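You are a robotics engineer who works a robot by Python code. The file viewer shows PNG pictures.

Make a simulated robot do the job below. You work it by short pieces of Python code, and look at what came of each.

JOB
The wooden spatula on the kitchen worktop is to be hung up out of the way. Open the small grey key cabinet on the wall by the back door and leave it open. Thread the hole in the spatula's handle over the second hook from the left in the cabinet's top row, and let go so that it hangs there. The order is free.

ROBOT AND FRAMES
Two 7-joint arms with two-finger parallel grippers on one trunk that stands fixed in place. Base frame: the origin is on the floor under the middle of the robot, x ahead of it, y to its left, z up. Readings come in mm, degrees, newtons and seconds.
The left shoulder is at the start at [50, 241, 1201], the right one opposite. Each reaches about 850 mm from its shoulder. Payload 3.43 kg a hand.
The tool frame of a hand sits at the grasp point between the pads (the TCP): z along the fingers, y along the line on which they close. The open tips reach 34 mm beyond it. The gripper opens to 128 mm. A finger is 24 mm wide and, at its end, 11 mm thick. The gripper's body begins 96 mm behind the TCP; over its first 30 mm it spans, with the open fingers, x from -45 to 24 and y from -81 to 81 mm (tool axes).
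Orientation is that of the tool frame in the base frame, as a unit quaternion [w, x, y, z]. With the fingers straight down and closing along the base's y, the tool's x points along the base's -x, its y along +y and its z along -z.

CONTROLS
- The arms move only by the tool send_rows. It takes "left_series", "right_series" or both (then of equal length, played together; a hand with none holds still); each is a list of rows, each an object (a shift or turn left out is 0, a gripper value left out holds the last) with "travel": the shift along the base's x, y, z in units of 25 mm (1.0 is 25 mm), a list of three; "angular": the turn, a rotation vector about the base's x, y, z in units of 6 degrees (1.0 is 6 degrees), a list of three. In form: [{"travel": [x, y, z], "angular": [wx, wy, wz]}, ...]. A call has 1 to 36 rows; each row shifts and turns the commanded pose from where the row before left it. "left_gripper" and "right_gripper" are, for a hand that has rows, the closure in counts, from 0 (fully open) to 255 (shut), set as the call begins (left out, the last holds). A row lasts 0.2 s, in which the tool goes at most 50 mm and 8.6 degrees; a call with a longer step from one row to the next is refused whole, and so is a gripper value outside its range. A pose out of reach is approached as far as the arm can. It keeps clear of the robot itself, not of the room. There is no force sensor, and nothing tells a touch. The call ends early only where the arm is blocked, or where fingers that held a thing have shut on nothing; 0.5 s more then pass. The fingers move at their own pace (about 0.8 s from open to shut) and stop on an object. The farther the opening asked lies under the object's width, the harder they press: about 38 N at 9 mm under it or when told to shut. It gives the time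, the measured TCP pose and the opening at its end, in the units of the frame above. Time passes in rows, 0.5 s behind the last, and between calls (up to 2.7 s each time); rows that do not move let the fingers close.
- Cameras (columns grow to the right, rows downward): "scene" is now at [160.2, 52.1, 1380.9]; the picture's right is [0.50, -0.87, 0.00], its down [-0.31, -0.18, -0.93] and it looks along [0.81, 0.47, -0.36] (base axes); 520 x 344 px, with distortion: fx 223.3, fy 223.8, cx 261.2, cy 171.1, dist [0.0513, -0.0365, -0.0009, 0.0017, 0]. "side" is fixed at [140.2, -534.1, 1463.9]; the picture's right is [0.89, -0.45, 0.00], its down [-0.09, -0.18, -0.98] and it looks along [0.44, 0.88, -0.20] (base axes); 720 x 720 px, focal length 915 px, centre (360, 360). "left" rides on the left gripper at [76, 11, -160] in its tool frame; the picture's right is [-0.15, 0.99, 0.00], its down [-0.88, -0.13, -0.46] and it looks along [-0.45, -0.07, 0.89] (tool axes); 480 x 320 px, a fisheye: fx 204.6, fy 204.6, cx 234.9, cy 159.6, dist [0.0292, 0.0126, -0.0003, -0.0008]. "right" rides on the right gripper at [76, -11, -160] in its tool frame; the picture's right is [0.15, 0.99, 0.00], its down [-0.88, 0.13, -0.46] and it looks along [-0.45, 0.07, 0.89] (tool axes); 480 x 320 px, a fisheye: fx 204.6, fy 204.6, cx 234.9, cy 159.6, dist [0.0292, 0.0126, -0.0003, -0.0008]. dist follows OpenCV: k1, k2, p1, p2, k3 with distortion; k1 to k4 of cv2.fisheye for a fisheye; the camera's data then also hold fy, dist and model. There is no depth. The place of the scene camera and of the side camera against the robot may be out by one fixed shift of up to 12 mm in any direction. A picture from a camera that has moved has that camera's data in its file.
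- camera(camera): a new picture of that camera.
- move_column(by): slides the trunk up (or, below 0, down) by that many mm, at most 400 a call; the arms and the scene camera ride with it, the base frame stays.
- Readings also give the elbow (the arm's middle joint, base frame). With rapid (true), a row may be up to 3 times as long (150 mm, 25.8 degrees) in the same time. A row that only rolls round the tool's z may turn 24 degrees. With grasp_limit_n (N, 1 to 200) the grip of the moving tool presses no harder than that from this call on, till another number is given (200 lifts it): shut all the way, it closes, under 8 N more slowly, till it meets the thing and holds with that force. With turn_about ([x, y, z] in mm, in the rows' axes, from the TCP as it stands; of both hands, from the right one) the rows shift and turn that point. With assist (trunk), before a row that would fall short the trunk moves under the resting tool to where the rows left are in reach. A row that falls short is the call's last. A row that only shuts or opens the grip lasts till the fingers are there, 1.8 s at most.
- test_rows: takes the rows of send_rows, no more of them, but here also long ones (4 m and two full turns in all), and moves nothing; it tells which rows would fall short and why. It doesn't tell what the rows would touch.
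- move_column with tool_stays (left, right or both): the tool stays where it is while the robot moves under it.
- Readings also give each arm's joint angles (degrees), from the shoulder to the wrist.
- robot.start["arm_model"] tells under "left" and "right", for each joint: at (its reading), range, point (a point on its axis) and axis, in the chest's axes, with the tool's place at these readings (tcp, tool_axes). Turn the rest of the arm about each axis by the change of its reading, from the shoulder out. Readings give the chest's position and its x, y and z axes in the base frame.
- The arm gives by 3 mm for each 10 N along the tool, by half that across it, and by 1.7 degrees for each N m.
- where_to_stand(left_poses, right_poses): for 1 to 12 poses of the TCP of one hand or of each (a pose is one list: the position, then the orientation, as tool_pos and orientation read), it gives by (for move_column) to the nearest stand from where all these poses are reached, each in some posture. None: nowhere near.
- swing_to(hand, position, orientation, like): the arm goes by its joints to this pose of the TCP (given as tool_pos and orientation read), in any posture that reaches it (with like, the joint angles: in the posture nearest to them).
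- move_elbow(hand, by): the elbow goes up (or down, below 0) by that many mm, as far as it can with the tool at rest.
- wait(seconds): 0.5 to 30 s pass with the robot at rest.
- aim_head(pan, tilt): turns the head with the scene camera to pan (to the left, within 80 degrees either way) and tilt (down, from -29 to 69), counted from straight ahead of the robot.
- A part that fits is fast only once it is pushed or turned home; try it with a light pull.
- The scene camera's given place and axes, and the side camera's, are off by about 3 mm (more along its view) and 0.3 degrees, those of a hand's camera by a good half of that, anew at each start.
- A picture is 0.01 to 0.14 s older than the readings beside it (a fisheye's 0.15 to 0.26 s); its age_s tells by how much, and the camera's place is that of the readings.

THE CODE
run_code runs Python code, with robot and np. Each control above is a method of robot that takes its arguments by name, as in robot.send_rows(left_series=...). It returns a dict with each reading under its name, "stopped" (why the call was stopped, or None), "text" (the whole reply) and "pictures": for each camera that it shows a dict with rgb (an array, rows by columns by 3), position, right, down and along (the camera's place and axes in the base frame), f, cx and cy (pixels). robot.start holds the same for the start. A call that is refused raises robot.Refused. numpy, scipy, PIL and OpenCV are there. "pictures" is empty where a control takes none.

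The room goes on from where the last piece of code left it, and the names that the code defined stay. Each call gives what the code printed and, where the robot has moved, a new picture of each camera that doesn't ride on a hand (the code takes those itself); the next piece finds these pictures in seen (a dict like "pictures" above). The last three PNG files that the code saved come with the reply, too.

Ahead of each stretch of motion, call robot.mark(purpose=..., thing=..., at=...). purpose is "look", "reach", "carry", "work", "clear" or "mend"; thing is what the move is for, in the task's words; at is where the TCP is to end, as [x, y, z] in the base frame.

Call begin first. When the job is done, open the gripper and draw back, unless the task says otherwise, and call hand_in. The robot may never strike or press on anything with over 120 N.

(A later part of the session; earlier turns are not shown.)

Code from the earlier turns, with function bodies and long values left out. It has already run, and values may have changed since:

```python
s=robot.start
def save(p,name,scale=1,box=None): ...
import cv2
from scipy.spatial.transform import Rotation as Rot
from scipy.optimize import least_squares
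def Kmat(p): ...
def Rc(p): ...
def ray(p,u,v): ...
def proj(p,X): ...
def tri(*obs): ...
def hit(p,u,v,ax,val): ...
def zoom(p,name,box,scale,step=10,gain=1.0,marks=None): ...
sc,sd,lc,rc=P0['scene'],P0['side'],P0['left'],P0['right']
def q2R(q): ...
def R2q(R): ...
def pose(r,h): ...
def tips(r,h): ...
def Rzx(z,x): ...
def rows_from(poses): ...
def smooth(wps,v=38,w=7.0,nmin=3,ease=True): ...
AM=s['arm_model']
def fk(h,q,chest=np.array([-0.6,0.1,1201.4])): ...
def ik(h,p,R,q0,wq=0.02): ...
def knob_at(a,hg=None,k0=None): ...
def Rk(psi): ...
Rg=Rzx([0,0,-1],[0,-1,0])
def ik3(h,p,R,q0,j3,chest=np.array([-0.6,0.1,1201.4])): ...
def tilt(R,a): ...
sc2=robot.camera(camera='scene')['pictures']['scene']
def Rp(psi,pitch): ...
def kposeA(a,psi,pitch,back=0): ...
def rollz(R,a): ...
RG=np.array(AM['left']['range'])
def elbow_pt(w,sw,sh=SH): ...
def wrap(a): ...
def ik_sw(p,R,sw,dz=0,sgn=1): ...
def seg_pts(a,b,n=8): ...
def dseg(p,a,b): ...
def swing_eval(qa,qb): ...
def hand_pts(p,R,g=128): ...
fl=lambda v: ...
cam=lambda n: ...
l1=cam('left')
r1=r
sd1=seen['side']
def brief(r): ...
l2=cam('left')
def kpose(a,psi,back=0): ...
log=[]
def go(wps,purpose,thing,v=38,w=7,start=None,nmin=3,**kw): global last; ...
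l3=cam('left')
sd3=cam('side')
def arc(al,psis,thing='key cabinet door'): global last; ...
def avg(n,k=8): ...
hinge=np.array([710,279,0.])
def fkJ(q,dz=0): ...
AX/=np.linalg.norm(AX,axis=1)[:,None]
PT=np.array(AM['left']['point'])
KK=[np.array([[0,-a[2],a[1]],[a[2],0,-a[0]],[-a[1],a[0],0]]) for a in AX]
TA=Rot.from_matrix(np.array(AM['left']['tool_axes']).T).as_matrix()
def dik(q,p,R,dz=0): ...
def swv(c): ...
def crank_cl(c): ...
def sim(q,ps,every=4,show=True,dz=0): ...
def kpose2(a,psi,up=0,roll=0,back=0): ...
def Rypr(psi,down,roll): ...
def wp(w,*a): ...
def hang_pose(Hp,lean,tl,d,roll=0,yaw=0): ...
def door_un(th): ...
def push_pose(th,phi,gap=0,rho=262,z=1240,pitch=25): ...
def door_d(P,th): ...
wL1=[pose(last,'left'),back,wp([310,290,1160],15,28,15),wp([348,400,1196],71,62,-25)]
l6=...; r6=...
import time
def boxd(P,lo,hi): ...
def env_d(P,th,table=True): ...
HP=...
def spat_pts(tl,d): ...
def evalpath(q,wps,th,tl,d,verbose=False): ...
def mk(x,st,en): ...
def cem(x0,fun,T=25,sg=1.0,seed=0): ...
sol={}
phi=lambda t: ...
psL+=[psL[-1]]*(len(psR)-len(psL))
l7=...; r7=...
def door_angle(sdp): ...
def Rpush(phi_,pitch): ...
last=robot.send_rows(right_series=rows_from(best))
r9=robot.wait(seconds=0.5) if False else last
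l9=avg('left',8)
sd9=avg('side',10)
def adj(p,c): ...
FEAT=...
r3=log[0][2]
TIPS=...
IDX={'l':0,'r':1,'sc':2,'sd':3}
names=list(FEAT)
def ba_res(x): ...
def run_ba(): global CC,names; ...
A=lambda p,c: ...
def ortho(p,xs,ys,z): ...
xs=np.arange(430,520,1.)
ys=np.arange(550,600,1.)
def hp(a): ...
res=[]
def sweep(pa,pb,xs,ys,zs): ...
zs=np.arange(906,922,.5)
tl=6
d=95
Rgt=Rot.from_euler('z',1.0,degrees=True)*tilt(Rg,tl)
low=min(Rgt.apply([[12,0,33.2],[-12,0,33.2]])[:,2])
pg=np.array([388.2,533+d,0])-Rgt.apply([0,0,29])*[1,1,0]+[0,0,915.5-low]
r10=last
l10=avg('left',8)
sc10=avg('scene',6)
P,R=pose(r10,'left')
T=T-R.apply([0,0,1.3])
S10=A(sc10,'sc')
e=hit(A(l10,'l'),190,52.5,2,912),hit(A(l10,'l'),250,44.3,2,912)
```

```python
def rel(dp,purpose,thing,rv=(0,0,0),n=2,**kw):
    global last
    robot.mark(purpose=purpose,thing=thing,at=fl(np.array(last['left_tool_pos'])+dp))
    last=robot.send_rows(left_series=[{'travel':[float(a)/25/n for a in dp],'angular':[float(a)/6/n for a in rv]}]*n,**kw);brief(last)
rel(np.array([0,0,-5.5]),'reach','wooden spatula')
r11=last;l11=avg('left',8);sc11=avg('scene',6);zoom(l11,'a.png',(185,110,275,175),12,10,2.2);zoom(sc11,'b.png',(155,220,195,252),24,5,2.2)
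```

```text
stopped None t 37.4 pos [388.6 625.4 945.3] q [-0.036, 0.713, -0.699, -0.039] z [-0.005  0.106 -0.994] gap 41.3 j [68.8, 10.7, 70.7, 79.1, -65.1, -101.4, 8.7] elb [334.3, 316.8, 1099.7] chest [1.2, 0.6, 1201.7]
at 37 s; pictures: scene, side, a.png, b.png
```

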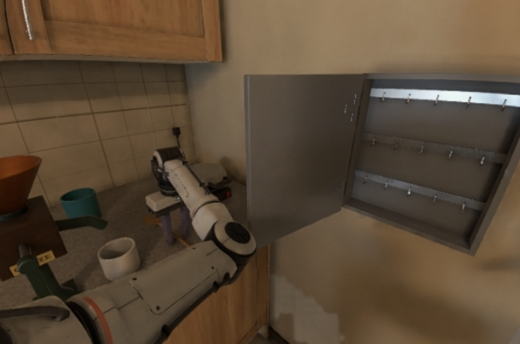

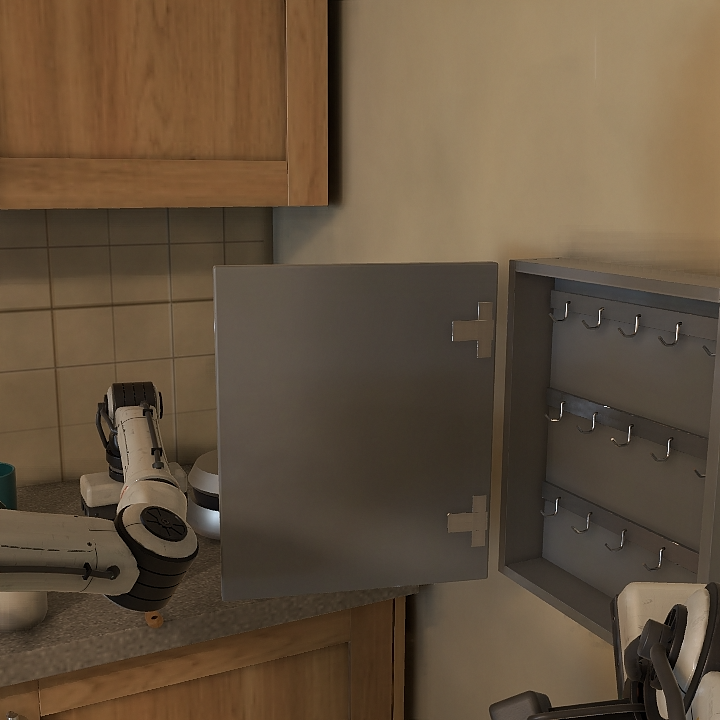

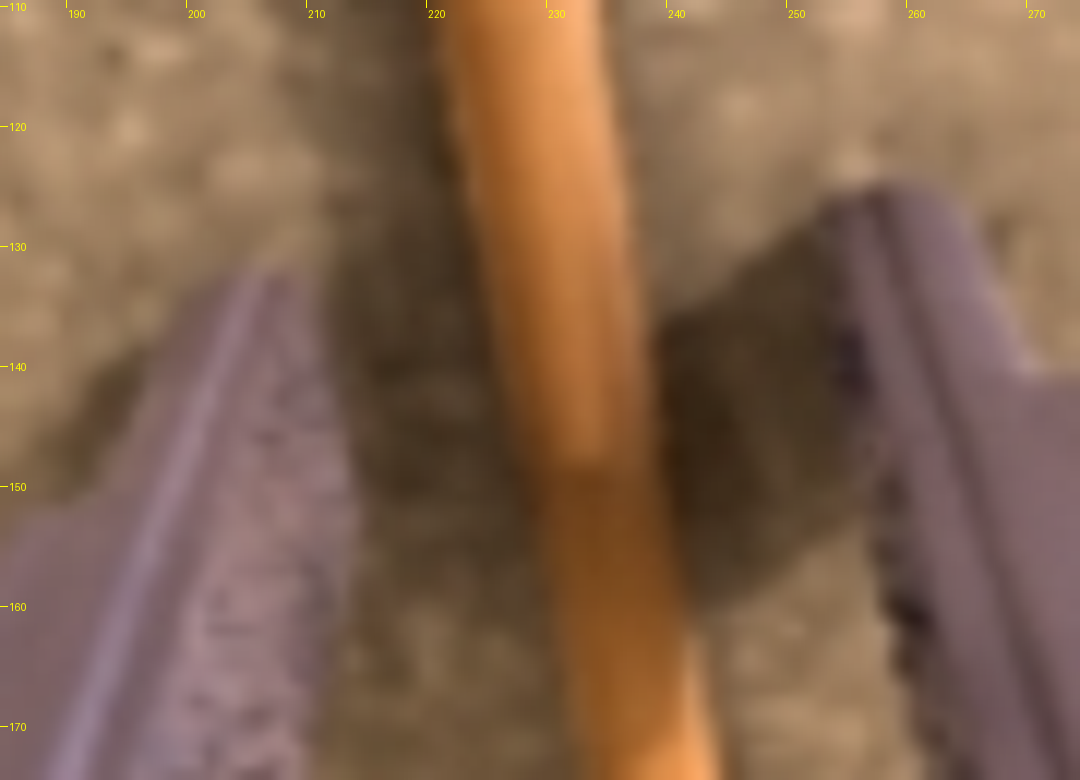

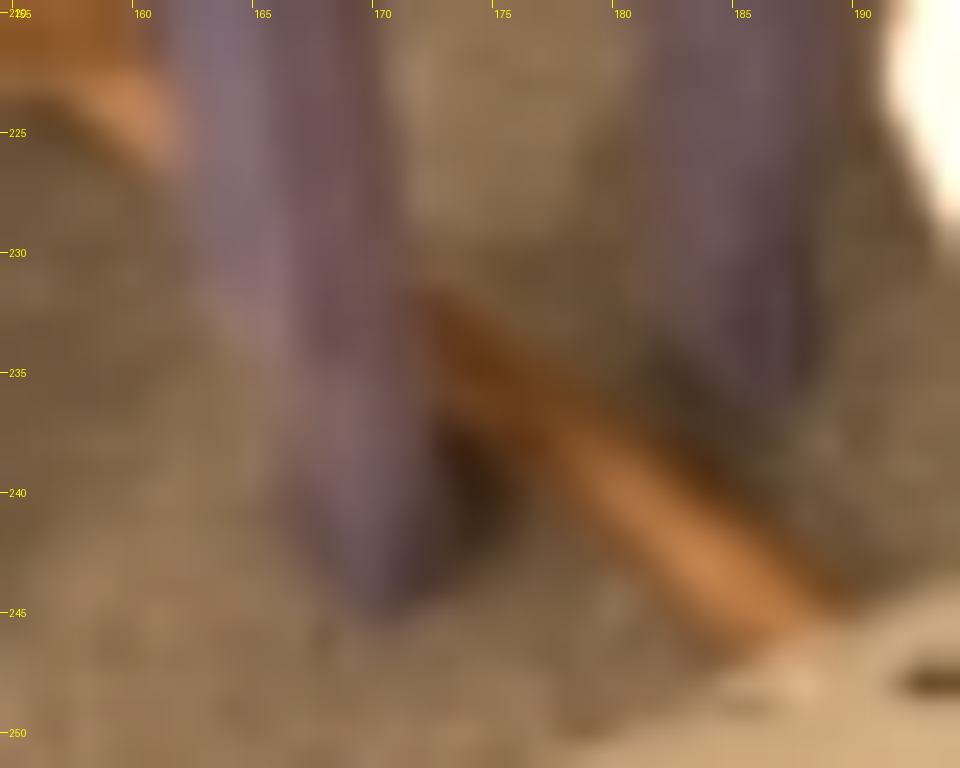

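```python
robot.mark(purpose='reach',thing='wooden spatula',at=fl(last['left_tool_pos']))
last=robot.send_rows(left_series=[{'travel':[0,0,0]}],left_gripper=255,grasp_limit_n=200);brief(last)
r12=last;l12=avg('left',8);zoom(l12,'a.png',(170,15,310,220),6,10,1.5)
def spat_pts(tl,d):
    a=np.array([np.cos(np.radians(tl)),0,-np.sin(np.radians(tl))]);G=np.array([0,0,29.])
    return np.array([G+a*(d+14),G-a*(150-d),G-a*(220-d)]+[G-a*(L-d)+[0,y,0] for L in(245,290) for y in(-32,32)])
print('door',hit(A(sd9,'sd'),224,599,2,1023),hinge+298*door_un(105)[0]-15*door_un(105)[1])
cur=pose(last,'left');st=(cur[0]+[-6,-8,32],cur[1])
qg=sim(last['left_joint angles'],[st],show=False)[-1][0]
en=hang_pose([705,182,1290],25,7,95,5)
x,b=cem(sol[108],lambda x:evalpath(qg,mk(x,st,en),105,7,95),T=45);print(round(b),x.round());evalpath(qg,mk(x,st,en),105,7,95,True);xc=x
print(robot.test_rows(left_series=rows_from(smooth([cur]+mk(x,st,en),45,8)))['text'])
```

```text
stopped None t 38.2 pos [388.2 625.  945.3] q [-0.037, 0.713, -0.699, -0.038] z [-0.002  0.106 -0.994] gap 10.8 j [68.7, 10.7, 70.7, 79.3, -65.0, -101.5, 8.5] elb [334.3, 316.8, 1099.7] chest [1.1, 0.6, 1201.7]
door [ 421.6  345.4 1023. ] [418.27181809 341.63918805   0.        ]
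1026 [ 314.  444. 1237.   87.   52.  -82.  287.  257. 1193.   66.   48.  -49.
  416.  171. 1170.    8.   51.   35.]
[382. 617. 977.] [  71.   10.   68.   83.  -67. -105.    6.] 0.0 elb [ 338.  313. 1110.] wr [ 383.  592. 1212.] cl 44 35 25 235
[ 362.  615. 1002.] [  69.    6.   65.   93.  -68. -104.    2.] 0.0 elb [ 340.  293. 1102.] wr [ 360.  564. 1232.] cl 62 58 25 225
[ 344.  611. 1023.] [  67.    3.   61.  102.  -69. -103.   -0.] 0.0 elb [ 339.  275. 1091.] wr [ 341.  533. 1245.] cl 45 59 33 214
[ 331.  605. 1039.] [  65.   -1.   58.  110.  -69. -100.   -1.] 0.0 elb [ 335.  255. 1079.] wr [ 326.  501. 1251.] cl 36 57 38 201
[ 323.  596. 1048.] [ 61.  -5.  55. 117. -68. -97.  -1.] 0.0 elb [ 328.  232. 1062.] wr [ 317.  469. 1247.] cl 36 63 51 184
[ 322.  586. 1050.] [ 58.  -9.  53. 122. -67. -93.   2.] 0.0 elb [ 317.  209. 1046.] wr [ 312.  441. 1237.] cl 37 68 60 166
[ 324.  561. 1047.] [ 57. -14.  53. 127. -66. -93.   4.] 0.0 elb [ 312.  183. 1044.] wr [ 302.  417. 1233.] cl 46 53 68 153
[ 329.  522. 1040.] [ 54. -21.  50. 132. -67. -92.   9.] 0.0 elb [ 296.  142. 1039.] wr [ 296.  379. 1224.] cl 65 34 72 131
[ 335.  477. 1031.] [ 41. -23.  37. 137. -64. -99.  21.] 0.0 elb [254. 132. 994.] wr [ 291.  334. 1213.] cl 49 25 71 89
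[ 344.  433. 1023.] [  30.  -23.   24.  141.  -63. -105.   35.] 0.0 elb [211. 128. 961.] wr [ 288.  290. 1202.] cl 32 28 68 46
[ 353.  396. 1016.] [  23.  -23.   14.  142.  -62. -107.   47.] 0.0 elb [181. 125. 945.] wr [ 287.  255. 1194.] cl 26 54 69 16
[ 369.  363. 1011.] [  22.  -23.    9.  140.  -61. -111.   56.] 0.0 elb [178. 123. 944.] wr [ 294.  237. 1197.] cl 35 59 68 13
[ 393.  328. 1006.] [  22.  -23.    4.  137.  -58. -114.   67.] 0.0 elb [178. 122. 945.] wr [ 309.  218. 1197.] cl 24 52 69 13
[ 424.  292. 1001.] [  23.  -23.    1.  132.  -53. -115.   79.] 0.0 elb [181. 121. 947.] wr [ 330.  199. 1196.] cl 26 33 76 16
[457. 259. 996.] [  24.  -23.   -1.  127.  -47. -114.   91.] 0.0 elb [187. 120. 950.] wr [ 353.  182. 1193.] cl 40 45 90 22
[491. 231. 992.] [  26.  -23.   -1.  121.  -41. -111.  101.] 0.0 elb [193. 120. 954.] wr [ 375.  169. 1188.] cl 51 60 101 28
[522. 208. 989.] [  28.  -23.   -1.  117.  -36. -107.  110.] 0.0 elb [200. 120. 958.] wr [ 395.  162. 1182.] cl 57 71 108 35
[548. 194. 987.] [  29.  -23.    1.  113.  -31. -102.  116.] 0.0 elb [204. 120. 960.] wr [ 410.  163. 1176.] cl 58 88 108 39
[566. 191. 987.] [ 29. -23.   3. 112. -27. -98. 121.] 0.0 elb [206. 121. 961.] wr [ 417.  172. 1169.] cl 51 81 101 41
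[581. 191. 996.] [ 31. -23.   5. 110. -25. -95. 126.] 0.0 elb [213. 122. 966.] wr [ 425.  178. 1172.] cl 46 63 95 48
[ 596.  190. 1016.] [ 34. -23.   6. 109. -23. -94. 132.] 0.0 elb [225. 122. 974.] wr [ 431.  182. 1185.] cl 42 55 90 60
[ 609.  190. 1045.] [ 38. -23.   7. 108. -22. -95. 137.] 0.0 elb [241. 122. 987.] wr [ 436.  186. 1206.] cl 40 71 86 76
[ 620.  190. 1081.] [ 43. -23.   8. 107. -22. -95. 143.] 0.0 elb [ 258.  123. 1004.] wr [ 440.  188. 1234.] cl 39 59 83 93
[ 630.  190. 1123.] [ 48. -23.   9. 105. -22. -97. 149.] 0.0 elb [ 277.  123. 1025.] wr [ 443.  189. 1267.] cl 40 35 81 112
[ 637.  190. 1170.] [ 55. -23.  10. 103. -23. -98. 155.] 0.0 elb [ 295.  123. 1051.] wr [ 443.  189. 1304.] cl 43 34 80 130
[ 642.  190. 1219.] [ 61. -23.  10. 101. -24. -99. 161.] 0.0 elb [ 311.  123. 1081.] wr [ 442.  187. 1344.] cl 43 47 81 146
left hand would fall short: row 10, 13, 14, 15, 16, 17, 18, 19, 20, 21, 22, 23, 24, 25, 26, 27 (row 10: the arm would meet the robot's body; short by 23.0 mm and 2.0 degrees; another posture of the arm reaches the last pose; with assist the robot looks for a place from which the rows are in reach)
at 38 s; pictures: scene, side, a.png
```

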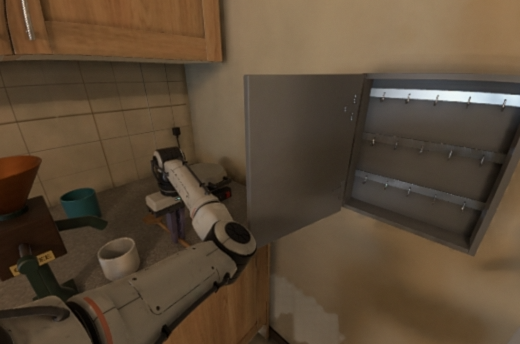

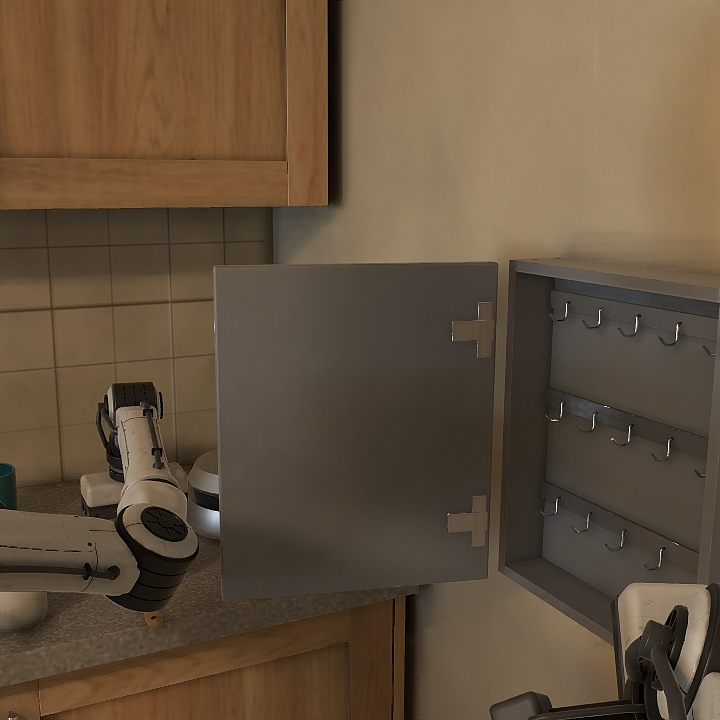

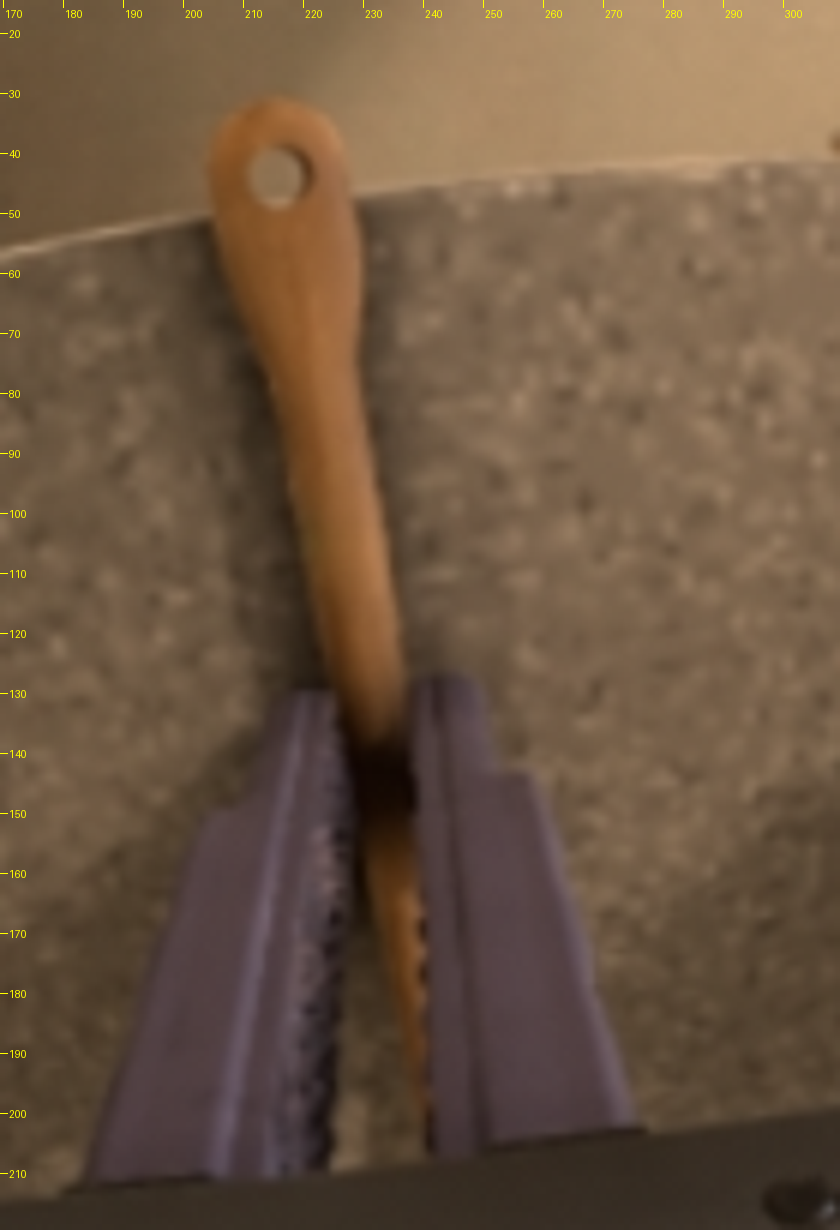

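```python
MG=[14.3,0.5]
def dik(q,p,R,dz=0):
    q=q.copy();Rm=R.as_matrix()
    t,M,c,J=fkJ(q,dz);g=np.maximum(0,MG[0]-(q-RG[:,0]))-np.maximum(0,MG[0]-(RG[:,1]-q))
    if np.any(g):
        q=np.clip(q+MG[1]*(g-J.T@np.linalg.solve(J@J.T+1e-8*np.eye(6),J@g)),RG[:,0],RG[:,1])
    for it in range(14):
        t,M,c,J=fkJ(q,dz);e=np.r_[(p-t)/1000,cv2.Rodrigues(Rm@M.T)[0].ravel()]
        if np.linalg.norm(e)<2e-4:break
        free=np.ones(7,bool)
        for k in range(3):
            Jf=J*free;dq=np.degrees(Jf.T@np.linalg.solve(Jf@Jf.T+1e-5*np.eye(6),e))
            bad=((q>=RG[:,1]-1e-6)&(dq>0))|((q<=RG[:,0]+1e-6)&(dq<0))
            if not bad.any():break
            free&=~bad
        dq*=min(1,8/np.abs(dq).max());q=np.clip(q+dq,RG[:,0],RG[:,1])
    return q,np.linalg.norm(e),c
segs=[([19.3,6.4,-5.2,131.3,36.0,-60.8,79.4],smooth(wL1,42,7.2)[1:],r6),(r6['left_joint angles'],psL[1:],r7),(r9['left_joint angles'],log[-1][1][1:],r10)]
for m,k in[(14.3,.3),(14.3,.6),(14.3,1),(14.3,1.5),(17,.6),(17,1),(20,.4),(20,.6),(25,.3)]:
    MG[:]=m,k;print(m,k,[ (sim(q,ps+[ps[-1]]*2,show=False)[-1][0]-r['left_joint angles'])[[0,1,5]].round(1) for q,ps,r in segs])
for v,w in((45,8),(25,4.5),(14,2.5)):
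    ps=smooth([cur]+mk(xc,st,en)[:3],v,w)[:37];print(v,len(ps),robot.test_rows(left_series=rows_from(ps))['text'][:230])
```

```text
14.3 0.3 [array([-0.3, -0.3,  0.5]), array([-8.6,  5.5, -8.8]), array([-1.7,  0.2, -1.5])]
14.3 0.6 [array([ 1. , -1.9,  2.1]), array([-3.9,  2.3, -3.9]), array([-1. , -0.1, -0.8])]
14.3 1 [array([ 3. , -4.3,  4.6]), array([ 0.1, -0.1,  0.3]), array([-0.4, -0.3, -0.2])]
14.3 1.5 [array([ 5.2, -6.6,  7.2]), array([ 1.3, -0.7,  1.5]), array([ 0.2, -0.5,  0.4])]
17 0.6 [array([ 1.6, -2.6,  2.8]), array([-1.3,  0.7, -1.2]), array([ 0.3, -0.6,  0.5])]
17 1 [array([ 3.7, -5.1,  5.4]), array([ 2.8, -1.5,  3.1]), array([ 1.6, -1. ,  1.8])]
20 0.4 [array([ 0.5, -1.4,  1.5]), array([-4. ,  2.3, -4. ]), array([ 0.7, -0.7,  0.8])]
20 0.6 [array([ 1.8, -2.9,  3.1]), array([ 1.4, -0.8,  1.7]), array([ 1.9, -1.1,  2.1])]
25 0.3 [array([-0. , -0.7,  0.9]), array([-4.6,  2.7, -4.6]), array([ 1.4, -0.9,  1.6])]
45 14 left hand would fall short: row 11, 12, 13 (row 11: joint 3 at its end (1 is at the shoulder); short by 22.0 mm and 2.0 degrees; another posture of the arm reaches the last pose; with assist the robot looks for a place from which 
25 21 left hand would fall short: row 19 (row 19: the arm would meet the robot's body; short by 12.0 mm and 1.0 degrees; another posture of the arm reaches the last pose; with assist the robot looks for a place from which the rows are i
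14 37 every row is in reach
at 38 s; pictures: scene, side
```

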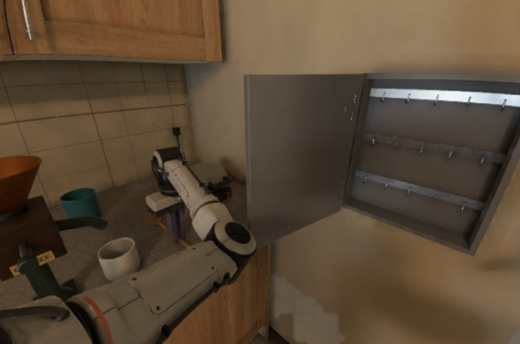

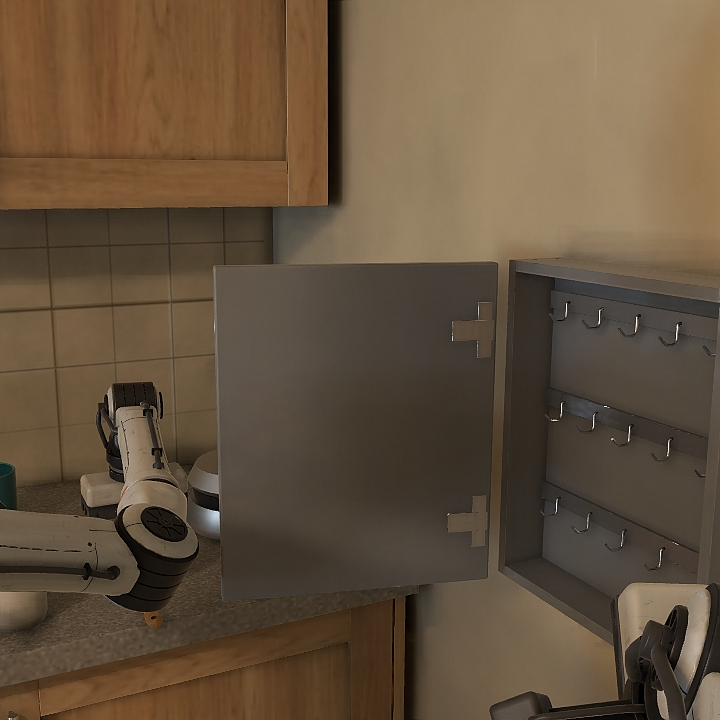

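```python
MG[:]=16,0.55
def evalpath(q,wps,th,tl,d,verbose=False,v=36,w=6):
    ps=smooth(wps,v,w,ease=False);o=sim(q,ps,show=False);SP=spat_pts(tl,d);cost=0
    for i,((p,R),(qq,e,c)) in enumerate(zip(ps,o)):
        Rm=R.as_matrix();D=env_d(np.vstack([p+HP@Rm.T,p+SP@Rm.T,seg_pts(c[3],c[5],7),seg_pts(c[5],p-Rm[:,2]*140,3)]),th)
        h=D[:len(HP)].min();sp=D[len(HP):-10].min()-8;arm=(D[-10:]-np.array([60,50,48,45,45,48,56,56,45,40])).min()
        tor=boxd(c[3][None],[-200,-130,500],[100,130,1300])[0]-65
        lim=np.interp(qq[0],[40,62],[-14.5,-19])
        cost+=max(0,30-h)**2+max(0,26-sp)**2+max(0,25-arm)**2+max(0,25-tor)**2+(e*3000)**2+10*max(0,lim-qq[1])**2+6*max(0,qq[3]-141)**2+4*max(0,qq[6]-169)**2+4*max(0,-111-qq[5])**2
        if verbose: print(np.round(p),qq.round(),round(e,3),'elb',c[3].round(),'wr',c[5].round(),'cl',round(h),round(sp),round(arm),round(tor))
    L=sum(np.hypot(np.linalg.norm(a[0]-b[0])/45,np.degrees((a[1]*b[1].inv()).magnitude())/8) for a,b in zip(wps[:-1],wps[1:]))
    return cost+20*L
res=[]
for x0 in (xc,[314,444,1220,87,52,-82, 290,290,1130,60,55,-50, 420,220,1100,0,45,20]):
    x,b=cem(x0,lambda x:evalpath(qg,mk(x,st,en),105,7,95),T=40);print(round(b),x.round());res.append((b,x))
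xc=min(res,key=lambda a:a[0])[1];evalpath(qg,mk(xc,st,en),105,7,95,True)
for v,w in((45,8),(40,6.8),(36,6)):
    ps=smooth([cur]+mk(xc,st,en),v,w);print(v,len(ps),robot.test_rows(left_series=rows_from(ps[:37]))['text'][:230])
```

```text
7300 [ 310.  432. 1252.   81.   64.  -75.  291.  256. 1215.   62.   52.  -40.
  457.  170. 1113.   16.   41.   -9.]
8385 [ 271.  423. 1240.   57.   62.  -77.  293.  317. 1207.   46.   60.  -50.
  486.  151. 1088.   12.   48.  -35.]
[382. 617. 977.] [  72.   10.   69.   83.  -68. -105.    6.] 0.0 elb [ 340.  311. 1113.] wr [ 383.  592. 1212.] cl 44 35 23 236
[ 358.  597. 1002.] [  71.    3.   66.   97.  -70. -105.    1.] 0.0 elb [ 344.  278. 1107.] wr [ 353.  550. 1234.] cl 56 67 25 220
[ 339.  574. 1024.] [  70.   -3.   63.  109.  -73. -104.   -2.] 0.0 elb [ 345.  244. 1103.] wr [ 329.  506. 1249.] cl 40 45 31 205
[ 327.  549. 1037.] [  68.   -9.   60.  118.  -74. -101.   -2.] 0.0 elb [ 340.  207. 1096.] wr [ 314.  461. 1255.] cl 45 49 46 188
[ 325.  522. 1039.] [ 65. -17.  57. 126. -74. -99.   1.] 0.0 elb [ 329.  169. 1086.] wr [ 305.  419. 1251.] cl 65 39 60 168
[ 330.  489. 1038.] [ 61. -23.  52. 132. -73. -99.   8.] 0.0 elb [ 312.  135. 1072.] wr [ 296.  380. 1245.] cl 70 29 72 147
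[ 337.  452. 1036.] [  48.  -23.   38.  137.  -68. -108.   20.] 0.0 elb [ 276.  132. 1019.] wr [ 292.  338. 1237.] cl 45 22 71 111
[ 348.  417. 1034.] [  37.  -23.   26.  140.  -65. -112.   35.] 0.0 elb [240. 130. 982.] wr [ 290.  296. 1228.] cl 29 32 65 75
[ 359.  388. 1031.] [  30.  -23.   15.  141.  -64. -112.   48.] 0.0 elb [209. 125. 961.] wr [ 291.  260. 1217.] cl 21 48 64 44
[ 375.  365. 1027.] [  26.  -23.   10.  140.  -61. -112.   54.] 0.0 elb [195. 123. 953.] wr [ 294.  241. 1211.] cl 25 63 64 30
[ 401.  341. 1020.] [  24.  -23.    6.  138.  -57. -111.   61.] 0.0 elb [185. 122. 948.] wr [ 308.  225. 1203.] cl 16 50 61 20
[ 433.  318. 1011.] [  23.  -23.    4.  133.  -53. -108.   68.] 0.0 elb [180. 121. 946.] wr [ 329.  209. 1192.] cl 14 26 60 15
[ 471.  297. 1001.] [  23.  -23.    2.  127.  -49. -104.   74.] 0.0 elb [181. 123. 946.] wr [ 354.  195. 1180.] cl 24 27 66 16
[509. 277. 990.] [  24.  -21.    1.  120.  -44. -100.   80.] 0.0 elb [186. 130. 945.] wr [ 382.  184. 1166.] cl 32 35 72 21
[547. 259. 980.] [ 25. -19.   0. 113. -39. -96.  85.] 0.0 elb [194. 141. 945.] wr [ 409.  174. 1153.] cl 38 46 76 30
[580. 243. 972.] [ 27. -17.  -1. 107. -35. -91.  89.] 0.0 elb [203. 151. 946.] wr [ 433.  168. 1140.] cl 42 56 79 40
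[607. 231. 965.] [ 28. -15.  -1. 102. -31. -86.  92.] 0.0 elb [210. 161. 947.] wr [ 450.  165. 1128.] cl 45 63 80 49
[625. 222. 960.] [ 29. -13.  -2. 100. -27. -82.  94.] 0.0 elb [212. 170. 946.] wr [ 459.  166. 1118.] cl 47 68 79 54
[630. 218. 959.] [ 28. -12.  -2. 100. -24. -80.  95.] 0.0 elb [210. 175. 943.] wr [ 458.  170. 1113.] cl 47 71 79 54
[632. 214. 961.] [ 28. -13.  -1. 100. -24. -80.  99.] 0.0 elb [211. 171. 945.] wr [ 459.  171. 1115.] cl 43 74 79 53
[633. 211. 965.] [ 29. -14.  -1. 100. -23. -80. 104.] 0.0 elb [213. 167. 947.] wr [ 459.  172. 1120.] cl 40 67 80 54
[635. 208. 972.] [ 30. -14.   0. 100. -22. -81. 108.] 0.0 elb [216. 164. 950.] wr [ 459.  173. 1126.] cl 37 52 80 56
[636. 205. 981.] [ 30. -15.   1. 101. -22. -81. 112.] 0.0 elb [219. 162. 953.] wr [ 459.  175. 1134.] cl 34 37 80 59
[637. 203. 992.] [ 32. -15.   1. 101. -21. -82. 117.] 0.0 elb [224. 160. 957.] wr [ 459.  176. 1145.] cl 32 26 80 62
[ 638.  200. 1006.] [ 33. -16.   2. 102. -20. -84. 121.] 0.0 elb [230. 158. 962.] wr [ 458.  177. 1157.] cl 31 21 80 67
[ 639.  198. 1021.] [ 35. -16.   2. 103. -20. -85. 126.] 0.0 elb [236. 156. 968.] wr [ 457.  179. 1170.] cl 30 30 81 74
[ 640.  196. 1039.] [ 37. -16.   2. 103. -19. -87. 131.] 0.0 elb [244. 155. 974.] wr [ 456.  180. 1186.] cl 30 47 81 81
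[ 640.  195. 1059.] [ 39. -17.   3. 104. -19. -89. 136.] 0.0 elb [252. 154. 982.] wr [ 454.  182. 1204.] cl 31 45 81 89
[ 641.  193. 1081.] [ 41. -17.   3. 104. -18. -91. 141.] 0.0 elb [262. 153. 992.] wr [ 452.  183. 1223.] cl 32 43 81 98
[ 641.  192. 1105.] [ 44. -17.   3. 104. -18. -93. 146.] 0.0 elb [ 272.  152. 1003.] wr [ 451.  184. 1244.] cl 34 29 81 109
[ 642.  191. 1130.] [ 48. -17.   4. 104. -18. -95. 151.] 0.0 elb [ 284.  152. 1017.] wr [ 449.  185. 1266.] cl 36 16 81 120
[ 642.  191. 1158.] [ 52. -17.   4. 103. -18. -97. 156.] 0.0 elb [ 295.  152. 1033.] wr [ 446.  186. 1290.] cl 39 20 81 131
[ 642.  190. 1187.] [ 56. -17.   4. 102. -18. -99. 162.] 0.0 elb [ 307.  152. 1051.] wr [ 444.  187. 1316.] cl 43 33 81 143
[ 642.  190. 1219.] [  60.  -18.    6.  101.  -19. -101.  166.] 0.0 elb [ 317.  149. 1073.] wr [ 442.  187. 1344.] cl 43 47 81 153
45 33 left hand would fall short: row 8, 9, 10, 11, 12, 13, 14, 15, 16, 17, 19, 20, 21, 22, 23, 24, 25, 26, 27, 28, 29, 30, 31, 32 (row 8: the arm would meet the robot's body; short by 30.0 mm and 5.0 degrees; another posture of the arm
40 34 left hand would fall short: row 8, 9, 10, 11, 12, 13, 14, 15, 16, 17, 18 (row 8: the arm would meet the robot's body; short by 30.0 mm and 4.0 degrees; another posture of the arm reaches the last pose; with assist the robot looks 
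36 37 left hand would fall short: row 9, 10, 11, 12, 13, 14, 15, 16, 17, 18, 19 (row 9: the arm would meet the robot's body; short by 34.0 mm and 5.0 degrees; another posture of the arm reaches the last pose; with assist the robot looks
at 38 s; pictures: scene, side
```

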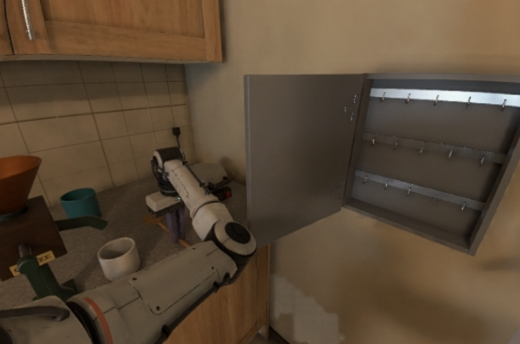

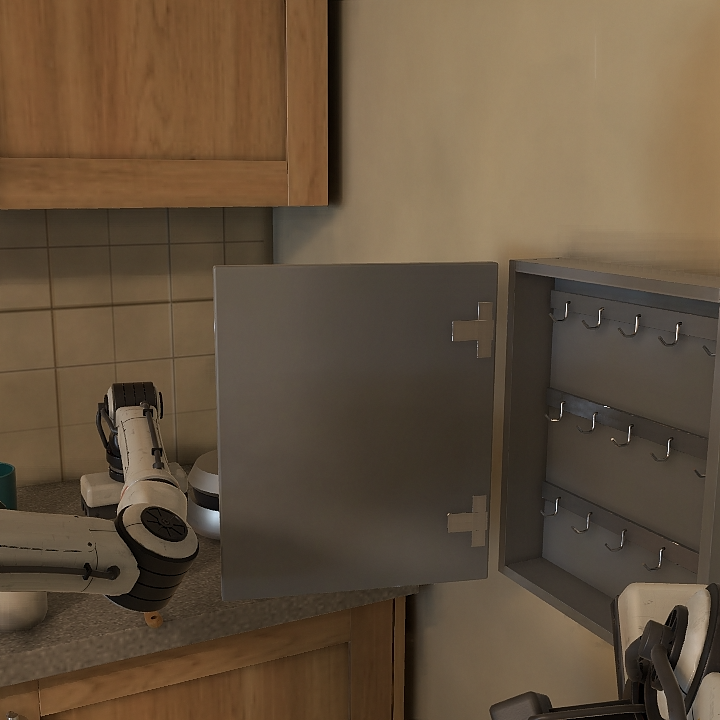

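```python
import os;print(os.cpu_count())
R1=Rypr(90,62,-80);w1=np.array([325,440,1185.]);mid1=(w1+R1.apply([0,0,236]),R1)
evalpath(qg,[st,(np.array([352,590,985.]),Rypr(90,76,-87)),mid1],105,7,95,True)
for sw in(-10,-15,-20,-25):
    q,e,ok=ik_sw(*mid1,sw,0,-1);print(sw,q.round(),e.round(),ok)
qm=ik_sw(*mid1,-20,0,-1)[0]
en=hang_pose([705,182,1290],25,7,95,5,-4)
res=[]
for x0 in ([305,340,1160,80,55,-50, 290,255,1130,55,50,-30, 430,190,1110,8,42,20],[315,340,1170,80,62,-35, 310,280,1060,40,68,-30, 420,210,1040,0,48,10],[305,340,1160,80,55,-20, 290,250,1110,60,48,30, 400,200,1130,8,40,60]):
    x,b=cem(x0,lambda x:evalpath(qm,mk(x,mid1,en),105,7,95),T=32);print(round(b),x.round());res.append((b,x))
xc=min(res,key=lambda a:a[0])[1];evalpath(qm,mk(xc,mid1,en),105,7,95,True)
```

```text
2
[382. 617. 977.] [  72.   10.   69.   83.  -68. -105.    6.] 0.0 elb [ 340.  311. 1113.] wr [ 383.  592. 1212.] cl 44 35 23 236
[358. 597. 984.] [  69.    2.   67.   97.  -70. -103.    2.] 0.0 elb [ 341.  273. 1096.] wr [ 359.  548. 1215.] cl 50 51 27 215
[343. 579. 985.] [ 66.  -4.  66. 107. -70. -99.   2.] 0.0 elb [ 336.  238. 1081.] wr [ 342.  509. 1210.] cl 42 41 33 195
[331. 564. 983.] [ 62. -10.  64. 115. -69. -96.   5.] 0.0 elb [ 327.  205. 1064.] wr [ 330.  473. 1201.] cl 33 19 45 174
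[325. 551. 977.] [ 58. -16.  63. 120. -68. -91.   9.] 0.0 elb [ 311.  174. 1047.] wr [ 325.  440. 1185.] cl 35 7 53 150
-10 [  29.    9.   36.  120.  -39. -123.   33.] [211. 303. 943.] False
-15 [  32.    6.   39.  120.  -43. -120.   29.] [223. 286. 948.] False
-20 [  34.    3.   41.  120.  -47. -117.   26.] [236. 269. 954.] False
-25 [  37.   -0.   44.  120.  -51. -113.   23.] [248. 252. 963.] True
6787 [ 319.  358. 1128.   61.   43.  -63.  295.  284. 1190.   63.   42.  -22.
  475.  200. 1140.  -19.   42.    5.]
6424 [ 276.  341. 1164.   75.   30.  -57.  343.  253. 1169.   38.   53.  -62.
  465.  148. 1093.    5.   55.  -51.]
12476 [ 301.  323. 1169.   74.   46.  -34.  334.  229. 1181.   42.   61.   13.
  449.  207. 1183.  -10.   38.   44.]
[325. 551. 977.] [  36.    1.   43.  120.  -49. -115.   24.] 0.0 elb [244. 260. 959.] wr [ 325.  440. 1185.] cl 35 7 72 128
[325. 550. 995.] [  36.   -2.   42.  124.  -51. -111.   24.] 0.0 elb [247. 245. 961.] wr [ 315.  423. 1194.] cl 35 30 71 122
[ 325.  549. 1011.] [  36.   -4.   41.  128.  -52. -107.   24.] 0.0 elb [247. 231. 961.] wr [ 305.  407. 1198.] cl 35 36 71 113
[ 326.  548. 1025.] [  35.   -7.   40.  131.  -53. -103.   25.] 0.0 elb [242. 217. 958.] wr [ 297.  390. 1198.] cl 39 30 74 102
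[ 326.  546. 1036.] [ 33.  -9.  38. 134. -53. -98.  28.] 0.0 elb [232. 204. 952.] wr [ 289.  374. 1194.] cl 46 23 77 87
[ 327.  543. 1043.] [ 30. -11.  36. 137. -52. -93.  32.] 0.0 elb [215. 194. 943.] wr [ 283.  359. 1184.] cl 53 17 81 67
[ 328.  540. 1046.] [ 25. -13.  34. 139. -52. -87.  38.] 0.0 elb [192. 184. 931.] wr [ 278.  345. 1170.] cl 58 15 85 42
[ 330.  535. 1046.] [ 23. -12.  33. 140. -49. -88.  36.] 0.0 elb [185. 187. 927.] wr [ 270.  343. 1169.] cl 62 23 92 37
[ 338.  521. 1042.] [ 23. -11.  32. 142. -46. -93.  32.] 0.0 elb [186. 190. 927.] wr [ 266.  340. 1175.] cl 70 41 96 40
[ 350.  501. 1036.] [ 23. -12.  30. 142. -44. -96.  29.] 0.0 elb [186. 187. 927.] wr [ 269.  331. 1178.] cl 57 65 88 38
[ 366.  475. 1028.] [ 23. -13.  26. 141. -44. -99.  28.] 0.0 elb [184. 180. 928.] wr [ 276.  318. 1179.] cl 38 90 73 33
[ 384.  446. 1018.] [  22.  -14.   22.  140.  -43. -102.   28.] 0.0 elb [181. 173. 928.] wr [ 287.  303. 1178.] cl 13 81 54 27
[ 404.  416. 1008.] [  22.  -16.   19.  138.  -43. -103.   28.] 0.0 elb [179. 164. 929.] wr [ 301.  287. 1176.] cl 16 84 36 21
[424. 385. 997.] [  22.  -17.   15.  135.  -42. -105.   29.] 0.0 elb [179. 158. 931.] wr [ 317.  271. 1173.] cl 0 87 23 19
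[444. 357. 987.] [  22.  -17.   13.  132.  -40. -106.   29.] 0.0 elb [181. 153. 934.] wr [ 333.  259. 1171.] cl -4 69 19 20
[462. 331. 977.] [  22.  -18.   11.  129.  -38. -106.   30.] 0.0 elb [182. 150. 935.] wr [ 349.  247. 1166.] cl 11 57 25 19
[484. 301. 964.] [  22.  -19.    8.  125.  -36. -104.   33.] 0.0 elb [177. 144. 935.] wr [ 365.  227. 1155.] cl 18 54 43 14
[508. 268. 950.] [  21.  -19.    5.  119.  -34. -101.   37.] 0.0 elb [176. 141. 935.] wr [ 386.  204. 1141.] cl 24 64 63 12
[533. 236. 935.] [ 22. -19.   2. 113. -31. -98.  41.] 0.0 elb [178. 142. 936.] wr [ 407.  182. 1127.] cl 43 51 83 14
[557. 205. 921.] [ 23. -18.  -1. 107. -28. -95.  45.] 0.0 elb [185. 146. 938.] wr [ 428.  162. 1114.] cl 63 51 100 21
[578. 181. 910.] [ 25. -17.  -3. 101. -25. -92.  47.] 0.0 elb [193. 151. 941.] wr [ 446.  148. 1103.] cl 78 50 113 30
[593. 165. 902.] [ 26. -15.  -4.  97. -21. -90.  47.] 0.0 elb [201. 158. 943.] wr [ 459.  143. 1095.] cl 86 33 118 39
[600. 160. 900.] [ 27. -14.  -4.  96. -17. -89.  47.] 0.0 elb [205. 166. 943.] wr [ 465.  149. 1093.] cl 83 21 116 46
[604. 160. 900.] [ 28. -14.  -3.  95. -16. -88.  51.] 0.0 elb [207. 165. 944.] wr [ 468.  154. 1093.] cl 83 26 112 48
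[607. 160. 902.] [ 28. -14.  -1.  95. -15. -88.  55.] 0.0 elb [208. 164. 945.] wr [ 470.  159. 1093.] cl 84 31 107 49
[611. 160. 904.] [ 28. -14.  -0.  95. -14. -87.  60.] 0.0 elb [210. 164. 946.] wr [ 472.  164. 1094.] cl 86 38 102 50
[614. 160. 907.] [ 29. -15.   1.  95. -12. -86.  64.] 0.0 elb [211. 163. 947.] wr [ 473.  168. 1096.] cl 89 45 97 51
[617. 161. 911.] [ 29. -15.   2.  95. -11. -86.  69.] 0.0 elb [213. 162. 949.] wr [ 473.  173. 1098.] cl 92 53 93 52
[620. 161. 916.] [ 29. -15.   3.  95. -11. -86.  73.] 0.0 elb [214. 162. 950.] wr [ 474.  177. 1100.] cl 88 62 89 53
[623. 161. 922.] [ 30. -15.   3.  96. -10. -85.  78.] 0.0 elb [215. 161. 951.] wr [ 473.  181. 1104.] cl 79 71 85 54
[625. 162. 929.] [ 30. -15.   4.  96.  -9. -85.  82.] 0.0 elb [217. 160. 952.] wr [ 473.  184. 1108.] cl 71 80 82 56
[628. 162. 938.] [ 30. -16.   5.  97.  -8. -85.  87.] 0.0 elb [219. 160. 954.] wr [ 472.  188. 1114.] cl 64 90 79 58
[630. 163. 948.] [ 31. -16.   5.  98.  -8. -85.  92.] 0.0 elb [221. 159. 955.] wr [ 471.  191. 1120.] cl 58 92 76 59
[632. 164. 959.] [ 32. -16.   6.  99.  -7. -85.  97.] 0.0 elb [224. 158. 958.] wr [ 469.  193. 1128.] cl 52 74 74 62
[634. 165. 972.] [ 32. -16.   6.  99.  -7. -86. 102.] 0.0 elb [227. 157. 960.] wr [ 467.  196. 1136.] cl 46 58 72 65
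[635. 166. 986.] [ 33. -16.   6. 100.  -7. -86. 107.] 0.0 elb [231. 156. 963.] wr [ 466.  198. 1147.] cl 42 47 71 68
[ 637.  168. 1001.] [ 35. -16.   7. 101.  -7. -87. 112.] 0.0 elb [235. 156. 967.] wr [ 463.  200. 1158.] cl 38 41 70 73
[ 638.  170. 1018.] [ 36. -17.   7. 102.  -7. -88. 118.] 0.0 elb [241. 155. 972.] wr [ 461.  201. 1171.] cl 35 44 69 78
[ 639.  172. 1037.] [ 38. -17.   7. 103.  -7. -89. 123.] 0.0 elb [248. 155. 978.] wr [ 459.  202. 1186.] cl 33 59 68 85
[ 640.  174. 1057.] [ 40. -17.   7. 104.  -8. -91. 129.] 0.0 elb [255. 154. 985.] wr [ 456.  203. 1203.] cl 31 65 68 92
[ 641.  177. 1080.] [ 42. -17.   7. 104.  -8. -92. 135.] 0.0 elb [264. 155. 993.] wr [ 454.  204. 1221.] cl 30 51 68 101
[ 642.  180. 1104.] [ 45. -17.   7. 105.  -9. -94. 140.] 0.0 elb [ 274.  155. 1004.] wr [ 452.  204. 1241.] cl 30 36 68 111
[ 642.  183. 1129.] [ 48. -16.   7. 104. -10. -96. 146.] 0.0 elb [ 285.  156. 1017.] wr [ 449.  205. 1264.] cl 30 23 68 122
[ 643.  186. 1157.] [ 52. -16.   7. 104. -11. -98. 152.] 0.0 elb [ 297.  157. 1032.] wr [ 447.  205. 1288.] cl 31 21 68 134
[ 643.  190. 1187.] [  56.  -16.    7.  103.  -12. -100.  158.] 0.0 elb [ 309.  158. 1051.] wr [ 445.  205. 1315.] cl 33 30 69 146
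[ 643.  194. 1219.] [  61.  -16.    7.  101.  -14. -102.  163.] 0.0 elb [ 321.  159. 1073.] wr [ 443.  206. 1344.] cl 33 39 68 158
at 38 s; pictures: none, as the robot has not moved
```

```python
from scipy.interpolate import BSpline
AT=np.array(AM['left']['at']);CH=np.array([0.2,0.1,1201.4])
def fkV(Q):
    n=len(Q);R=np.tile(np.eye(3),(n,1,1));t=np.zeros((n,3));pts=[];axs=[]
    for i in range(7):
        pts.append(R@PT[i]+t+CH);axs.append(R@AX[i]);th=np.radians(Q[:,i]-AT[i])[:,None,None]
        Ri=np.eye(3)+np.sin(th)*KK[i]+(1-np.cos(th))*(KK[i]@KK[i])
        t=np.einsum('nij,nj->ni',R,PT[i]-Ri@PT[i])+t;R=R@Ri
    tcp=R@np.array(AM['left']['tcp'])+t+CH;pts=np.stack(pts,1);axs=np.stack(axs,1)
    J=np.concatenate([np.cross(axs,tcp[:,None]-pts)/1000,axs],2).transpose(0,2,1)
    return tcp,R@TA,pts,J
HP=np.array([[x,y,z] for x in(-12,12) for y in(-22,22) for z in(30,-10,-55)]+[[x,y,z] for x in(-45,24) for y in(-68,-34,0,34,68) for z in(-96,-140)]+[[x,11+y,z] for x in (60,97) for y in(-18,18) for z in(-150,-195)],float)
def spat_pts(tl,d):
    a=np.array([np.cos(np.radians(tl)),0,-np.sin(np.radians(tl))]);G=np.array([0,0,29.])
    return np.array([G-a*(L-d) for L in(-12,20,55,135,175,215)]+[G-a*(L-d)+[0,y,0] for L in(245,288) for y in(-30,30)])
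SPP=spat_pts(6,95);ARr=np.array([60,50,48,45,45,48,56,45,40])
def clear(Q):
    tcp,R,c,J=fkV(Q);n=len(Q)
    P=np.concatenate([tcp[:,None]+np.einsum('nij,kj->nki',R,np.vstack([HP,SPP])),c[:,3:4]+(c[:,5:6]-c[:,3:4])*np.linspace(0,1,7)[None,:,None],tcp[:,None]-R[:,None,:,2]*np.array([190,150])[None,:,None]],1)
    D=env_d(P.reshape(-1,3),105).reshape(n,-1)-np.r_[np.zeros(len(HP)),np.full(len(SPP),8),ARr]
    return tcp,R,c,J,D
def plan(Q0,qs,en,N,nc=10,wn=3,mg=32,nfev=40,j2min=-16):
    kn=np.r_[[0]*3,np.linspace(0,1,nc-2),[1]*3];B=BSpline.design_matrix(np.linspace(0,1,N+1),kn,3).toarray()
    Qi=np.stack([np.interp(np.linspace(0,1,N+1),np.linspace(0,1,len(Q0)),np.array(Q0)[:,j]) for j in range(7)],1)
    C0=np.linalg.lstsq(B,Qi,rcond=None)[0];Re=en[1].as_matrix();marg=np.minimum(mg,22+3*np.arange(N+1))[:,None]
    def res(x):
        Q=B@np.vstack([qs,x.reshape(-1,7)]);tcp,R,c,J,D=clear(Q)
        g=np.maximum(0,MG[0]-(Q-RG[:,0]))-np.maximum(0,MG[0]-(RG[:,1]-Q));dq=np.diff(Q,axis=0)-MG[1]*g[:-1];Jm=(J[1:]+J[:-1])/2
        nul=dq-np.einsum('nji,nj->ni',Jm,np.linalg.solve(Jm@Jm.transpose(0,2,1),np.einsum('nij,nj->ni',Jm,dq)[...,None])[...,0])
        dp=np.diff(tcp,axis=0)/45;dR=np.diff(R,axis=0).reshape(N,9)/np.sqrt(2)/np.radians(8)
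        tor=boxd(c[:,3],[-200,-130,500],[100,135,1300])-65
        return np.r_[np.maximum(0,marg-D).ravel()*.7,wn*nul.ravel(),3*dp.ravel(),3*dR.ravel(),6*np.diff(dp,axis=0).ravel(),6*np.diff(dR,axis=0).ravel(),40*np.maximum(0,np.linalg.norm(dp,axis=1)-1),40*np.maximum(0,np.linalg.norm(dR,axis=1)-1),np.maximum(0,20-tor),4*np.maximum(0,j2min-Q[:,1]),4*np.maximum(0,Q[:,3]-140),4*np.maximum(0,-111-Q[:,5]),4*np.maximum(0,Q[:,6]-168),4*np.maximum(0,Q[:,5]+20),2*(tcp[-1]-en[0]),300*(R[-1]-Re).ravel()]
    o=least_squares(res,C0[1:].ravel(),max_nfev=nfev,diff_step=None,x_scale=10);return B@np.vstack([qs,o.x.reshape(-1,7)]),2*o.cost
def show(Q,ev=2):
    tcp,R,c,J,D=clear(Q)
    for i in list(range(0,len(Q)-1,ev))+[len(Q)-1]: print(i,tcp[i].round(),Q[i].round(),'elb',c[i,3].round(),'wr',c[i,5].round(),'cl',int(D[i,:len(HP)].min()),int(D[i,len(HP):-9].min()),int(D[i,-9:].min()))
qe=[61,-16,7,101,-14,-102,163];t0=time.time();plans={}
for nm,Q0 in [('low',[qg,[55,-10,55,122,-65,-100,10],[25,-15,25,132,-45,-108,60],[3,-5,10,112,-15,-100,100],[22,-12,5,105,-10,-80,130],qe]),('high',[qg,[55,-10,55,122,-65,-85,10],[28,-15,25,138,-80,-55,70],[30,-12,-10,138,-80,-30,130],[45,-14,0,125,-30,-45,150],qe])]:
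    Q,cst=plan(Q0,qg,en,44);plans[nm]=Q;print(nm,round(cst),round(time.time()-t0));show(Q,3)
```

```text
low 381 5
0 [382. 617. 977.] [  71.   10.   68.   83.  -67. -105.    6.] elb [ 338.  313. 1110.] wr [ 383.  592. 1212.] cl 44 38 24
3 [ 342.  562. 1067.] [  68.   -8.   54.  115.  -76. -101.    4.] elb [ 341.  214. 1097.] wr [ 334.  455. 1277.] cl 68 71 35
6 [ 321.  516. 1158.] [ 65. -15.  35. 126. -87. -99.  12.] elb [ 330.  170. 1088.] wr [ 313.  352. 1327.] cl 63 48 50
9 [ 320.  484. 1195.] [ 54. -16.  18. 133. -88. -98.  30.] elb [ 305.  164. 1041.] wr [ 303.  283. 1317.] cl 44 42 68
12 [ 344.  475. 1180.] [ 36. -11.   8. 137. -80. -93.  53.] elb [244. 183. 966.] wr [ 304.  254. 1252.] cl 33 35 59
15 [ 376.  484. 1128.] [ 13.  -6.   9. 140. -65. -77.  75.] elb [137. 211. 905.] wr [ 293.  265. 1156.] cl 31 53 55
18 [ 397.  476. 1061.] [ -9.  -2.  12. 140. -51. -57.  94.] elb [ 23. 233. 892.] wr [ 257.  286. 1073.] cl 37 56 71
21 [ 415.  430. 1000.] [-20.  -2.  11. 137. -44. -43. 104.] elb [-39. 233. 904.] wr [ 233.  281. 1023.] cl 41 62 79
24 [450. 359. 958.] [-21.  -4.   4. 133. -39. -38. 108.] elb [-41. 222. 905.] wr [244. 250. 997.] cl 32 59 77
27 [509. 289. 948.] [-12.  -4.  -2. 126. -30. -38. 110.] elb [  4. 221. 895.] wr [287. 223. 995.] cl 35 48 75
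30 [573. 241. 966.] [  1.  -3.  -4. 118. -17. -43. 111.] elb [ 74. 226. 892.] wr [ 345.  212. 1020.] cl 36 60 74
33 [ 614.  210. 1000.] [ 12.  -5.  -3. 114.  -7. -52. 115.] elb [133. 214. 903.] wr [ 387.  208. 1064.] cl 32 47 74
36 [ 627.  187. 1036.] [ 20. -10.   0. 114.  -2. -64. 121.] elb [175. 185. 923.] wr [ 405.  205. 1115.] cl 33 46 79
39 [ 631.  172. 1085.] [ 31. -15.   3. 113.  -4. -78. 134.] elb [221. 162. 954.] wr [ 416.  201. 1180.] cl 38 45 79
42 [ 636.  177. 1156.] [ 46. -16.   4. 109.  -9. -93. 153.] elb [ 280.  157. 1010.] wr [ 429.  201. 1268.] cl 40 31 77
44 [ 643.  194. 1218.] [  61.  -15.    6.  101.  -13. -102.  164.] elb [ 322.  164. 1072.] wr [ 443.  206. 1343.] cl 33 41 68
high 451 11
0 [382. 617. 977.] [  71.   10.   68.   83.  -67. -105.    6.] elb [ 338.  313. 1110.] wr [ 383.  592. 1212.] cl 44 38 24
3 [ 364.  581. 1022.] [  71.   -4.   66.  111.  -65. -100.    5.] elb [ 347.  239. 1109.] wr [ 320.  507. 1242.] cl 58 51 33
6 [ 358.  549. 1086.] [ 73. -13.  59. 126. -63. -98.  11.] elb [ 346.  189. 1121.] wr [ 279.  437. 1278.] cl 79 56 64
9 [ 351.  532. 1159.] [ 75. -16.  50. 135. -63. -98.  18.] elb [ 346.  171. 1137.] wr [ 245.  391. 1315.] cl 78 54 92
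12 [ 345.  518. 1233.] [ 77. -16.  38. 138. -64. -99.  28.] elb [ 348.  169. 1150.] wr [ 222.  354. 1351.] cl 79 36 109
15 [ 344.  489. 1304.] [ 78. -16.  25. 139. -66. -99.  43.] elb [ 348.  165. 1157.] wr [ 212.  310. 1383.] cl 82 45 121
18 [ 350.  445. 1366.] [ 77. -16.  11. 137. -69. -99.  61.] elb [ 346.  159. 1154.] wr [ 213.  256. 1405.] cl 96 39 116
21 [ 372.  387. 1409.] [ 73. -15.  -2. 134. -69. -98.  82.] elb [ 342.  160. 1133.] wr [ 226.  201. 1407.] cl 45 44 119
24 [ 416.  329. 1431.] [ 67. -12. -13. 129. -65. -94. 106.] elb [ 335.  170. 1101.] wr [ 261.  156. 1392.] cl 31 39 120
27 [ 493.  286. 1442.] [ 61.  -9. -16. 120. -59. -81. 128.] elb [ 328.  189. 1071.] wr [ 327.  135. 1367.] cl 49 36 115
30 [ 593.  267. 1435.] [ 60.  -5. -13. 106. -50. -65. 144.] elb [ 328.  208. 1065.] wr [ 409.  147. 1349.] cl 42 39 90
33 [ 676.  272. 1437.] [ 69.  -5.  -6.  90. -37. -61. 149.] elb [ 345.  210. 1108.] wr [ 468.  176. 1380.] cl 31 43 56
36 [ 713.  241. 1448.] [ 80.  -9.   1.  78. -23. -68. 148.] elb [ 356.  195. 1169.] wr [ 483.  189. 1441.] cl 39 28 71
39 [ 719.  175. 1397.] [ 79. -13.   6.  79. -11. -75. 151.] elb [ 350.  172. 1162.] wr [ 485.  184. 1430.] cl 32 30 82
42 [ 693.  159. 1281.] [ 65. -16.   7.  92.  -8. -85. 161.] elb [ 329.  157. 1094.] wr [ 471.  190. 1357.] cl 44 39 76
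44 [ 643.  194. 1219.] [  61.  -15.    7.  101.  -13. -102.  164.] elb [ 321.  163. 1072.] wr [ 443.  206. 1343.] cl 33 41 68
at 38 s; pictures: none, as the robot has not moved
```

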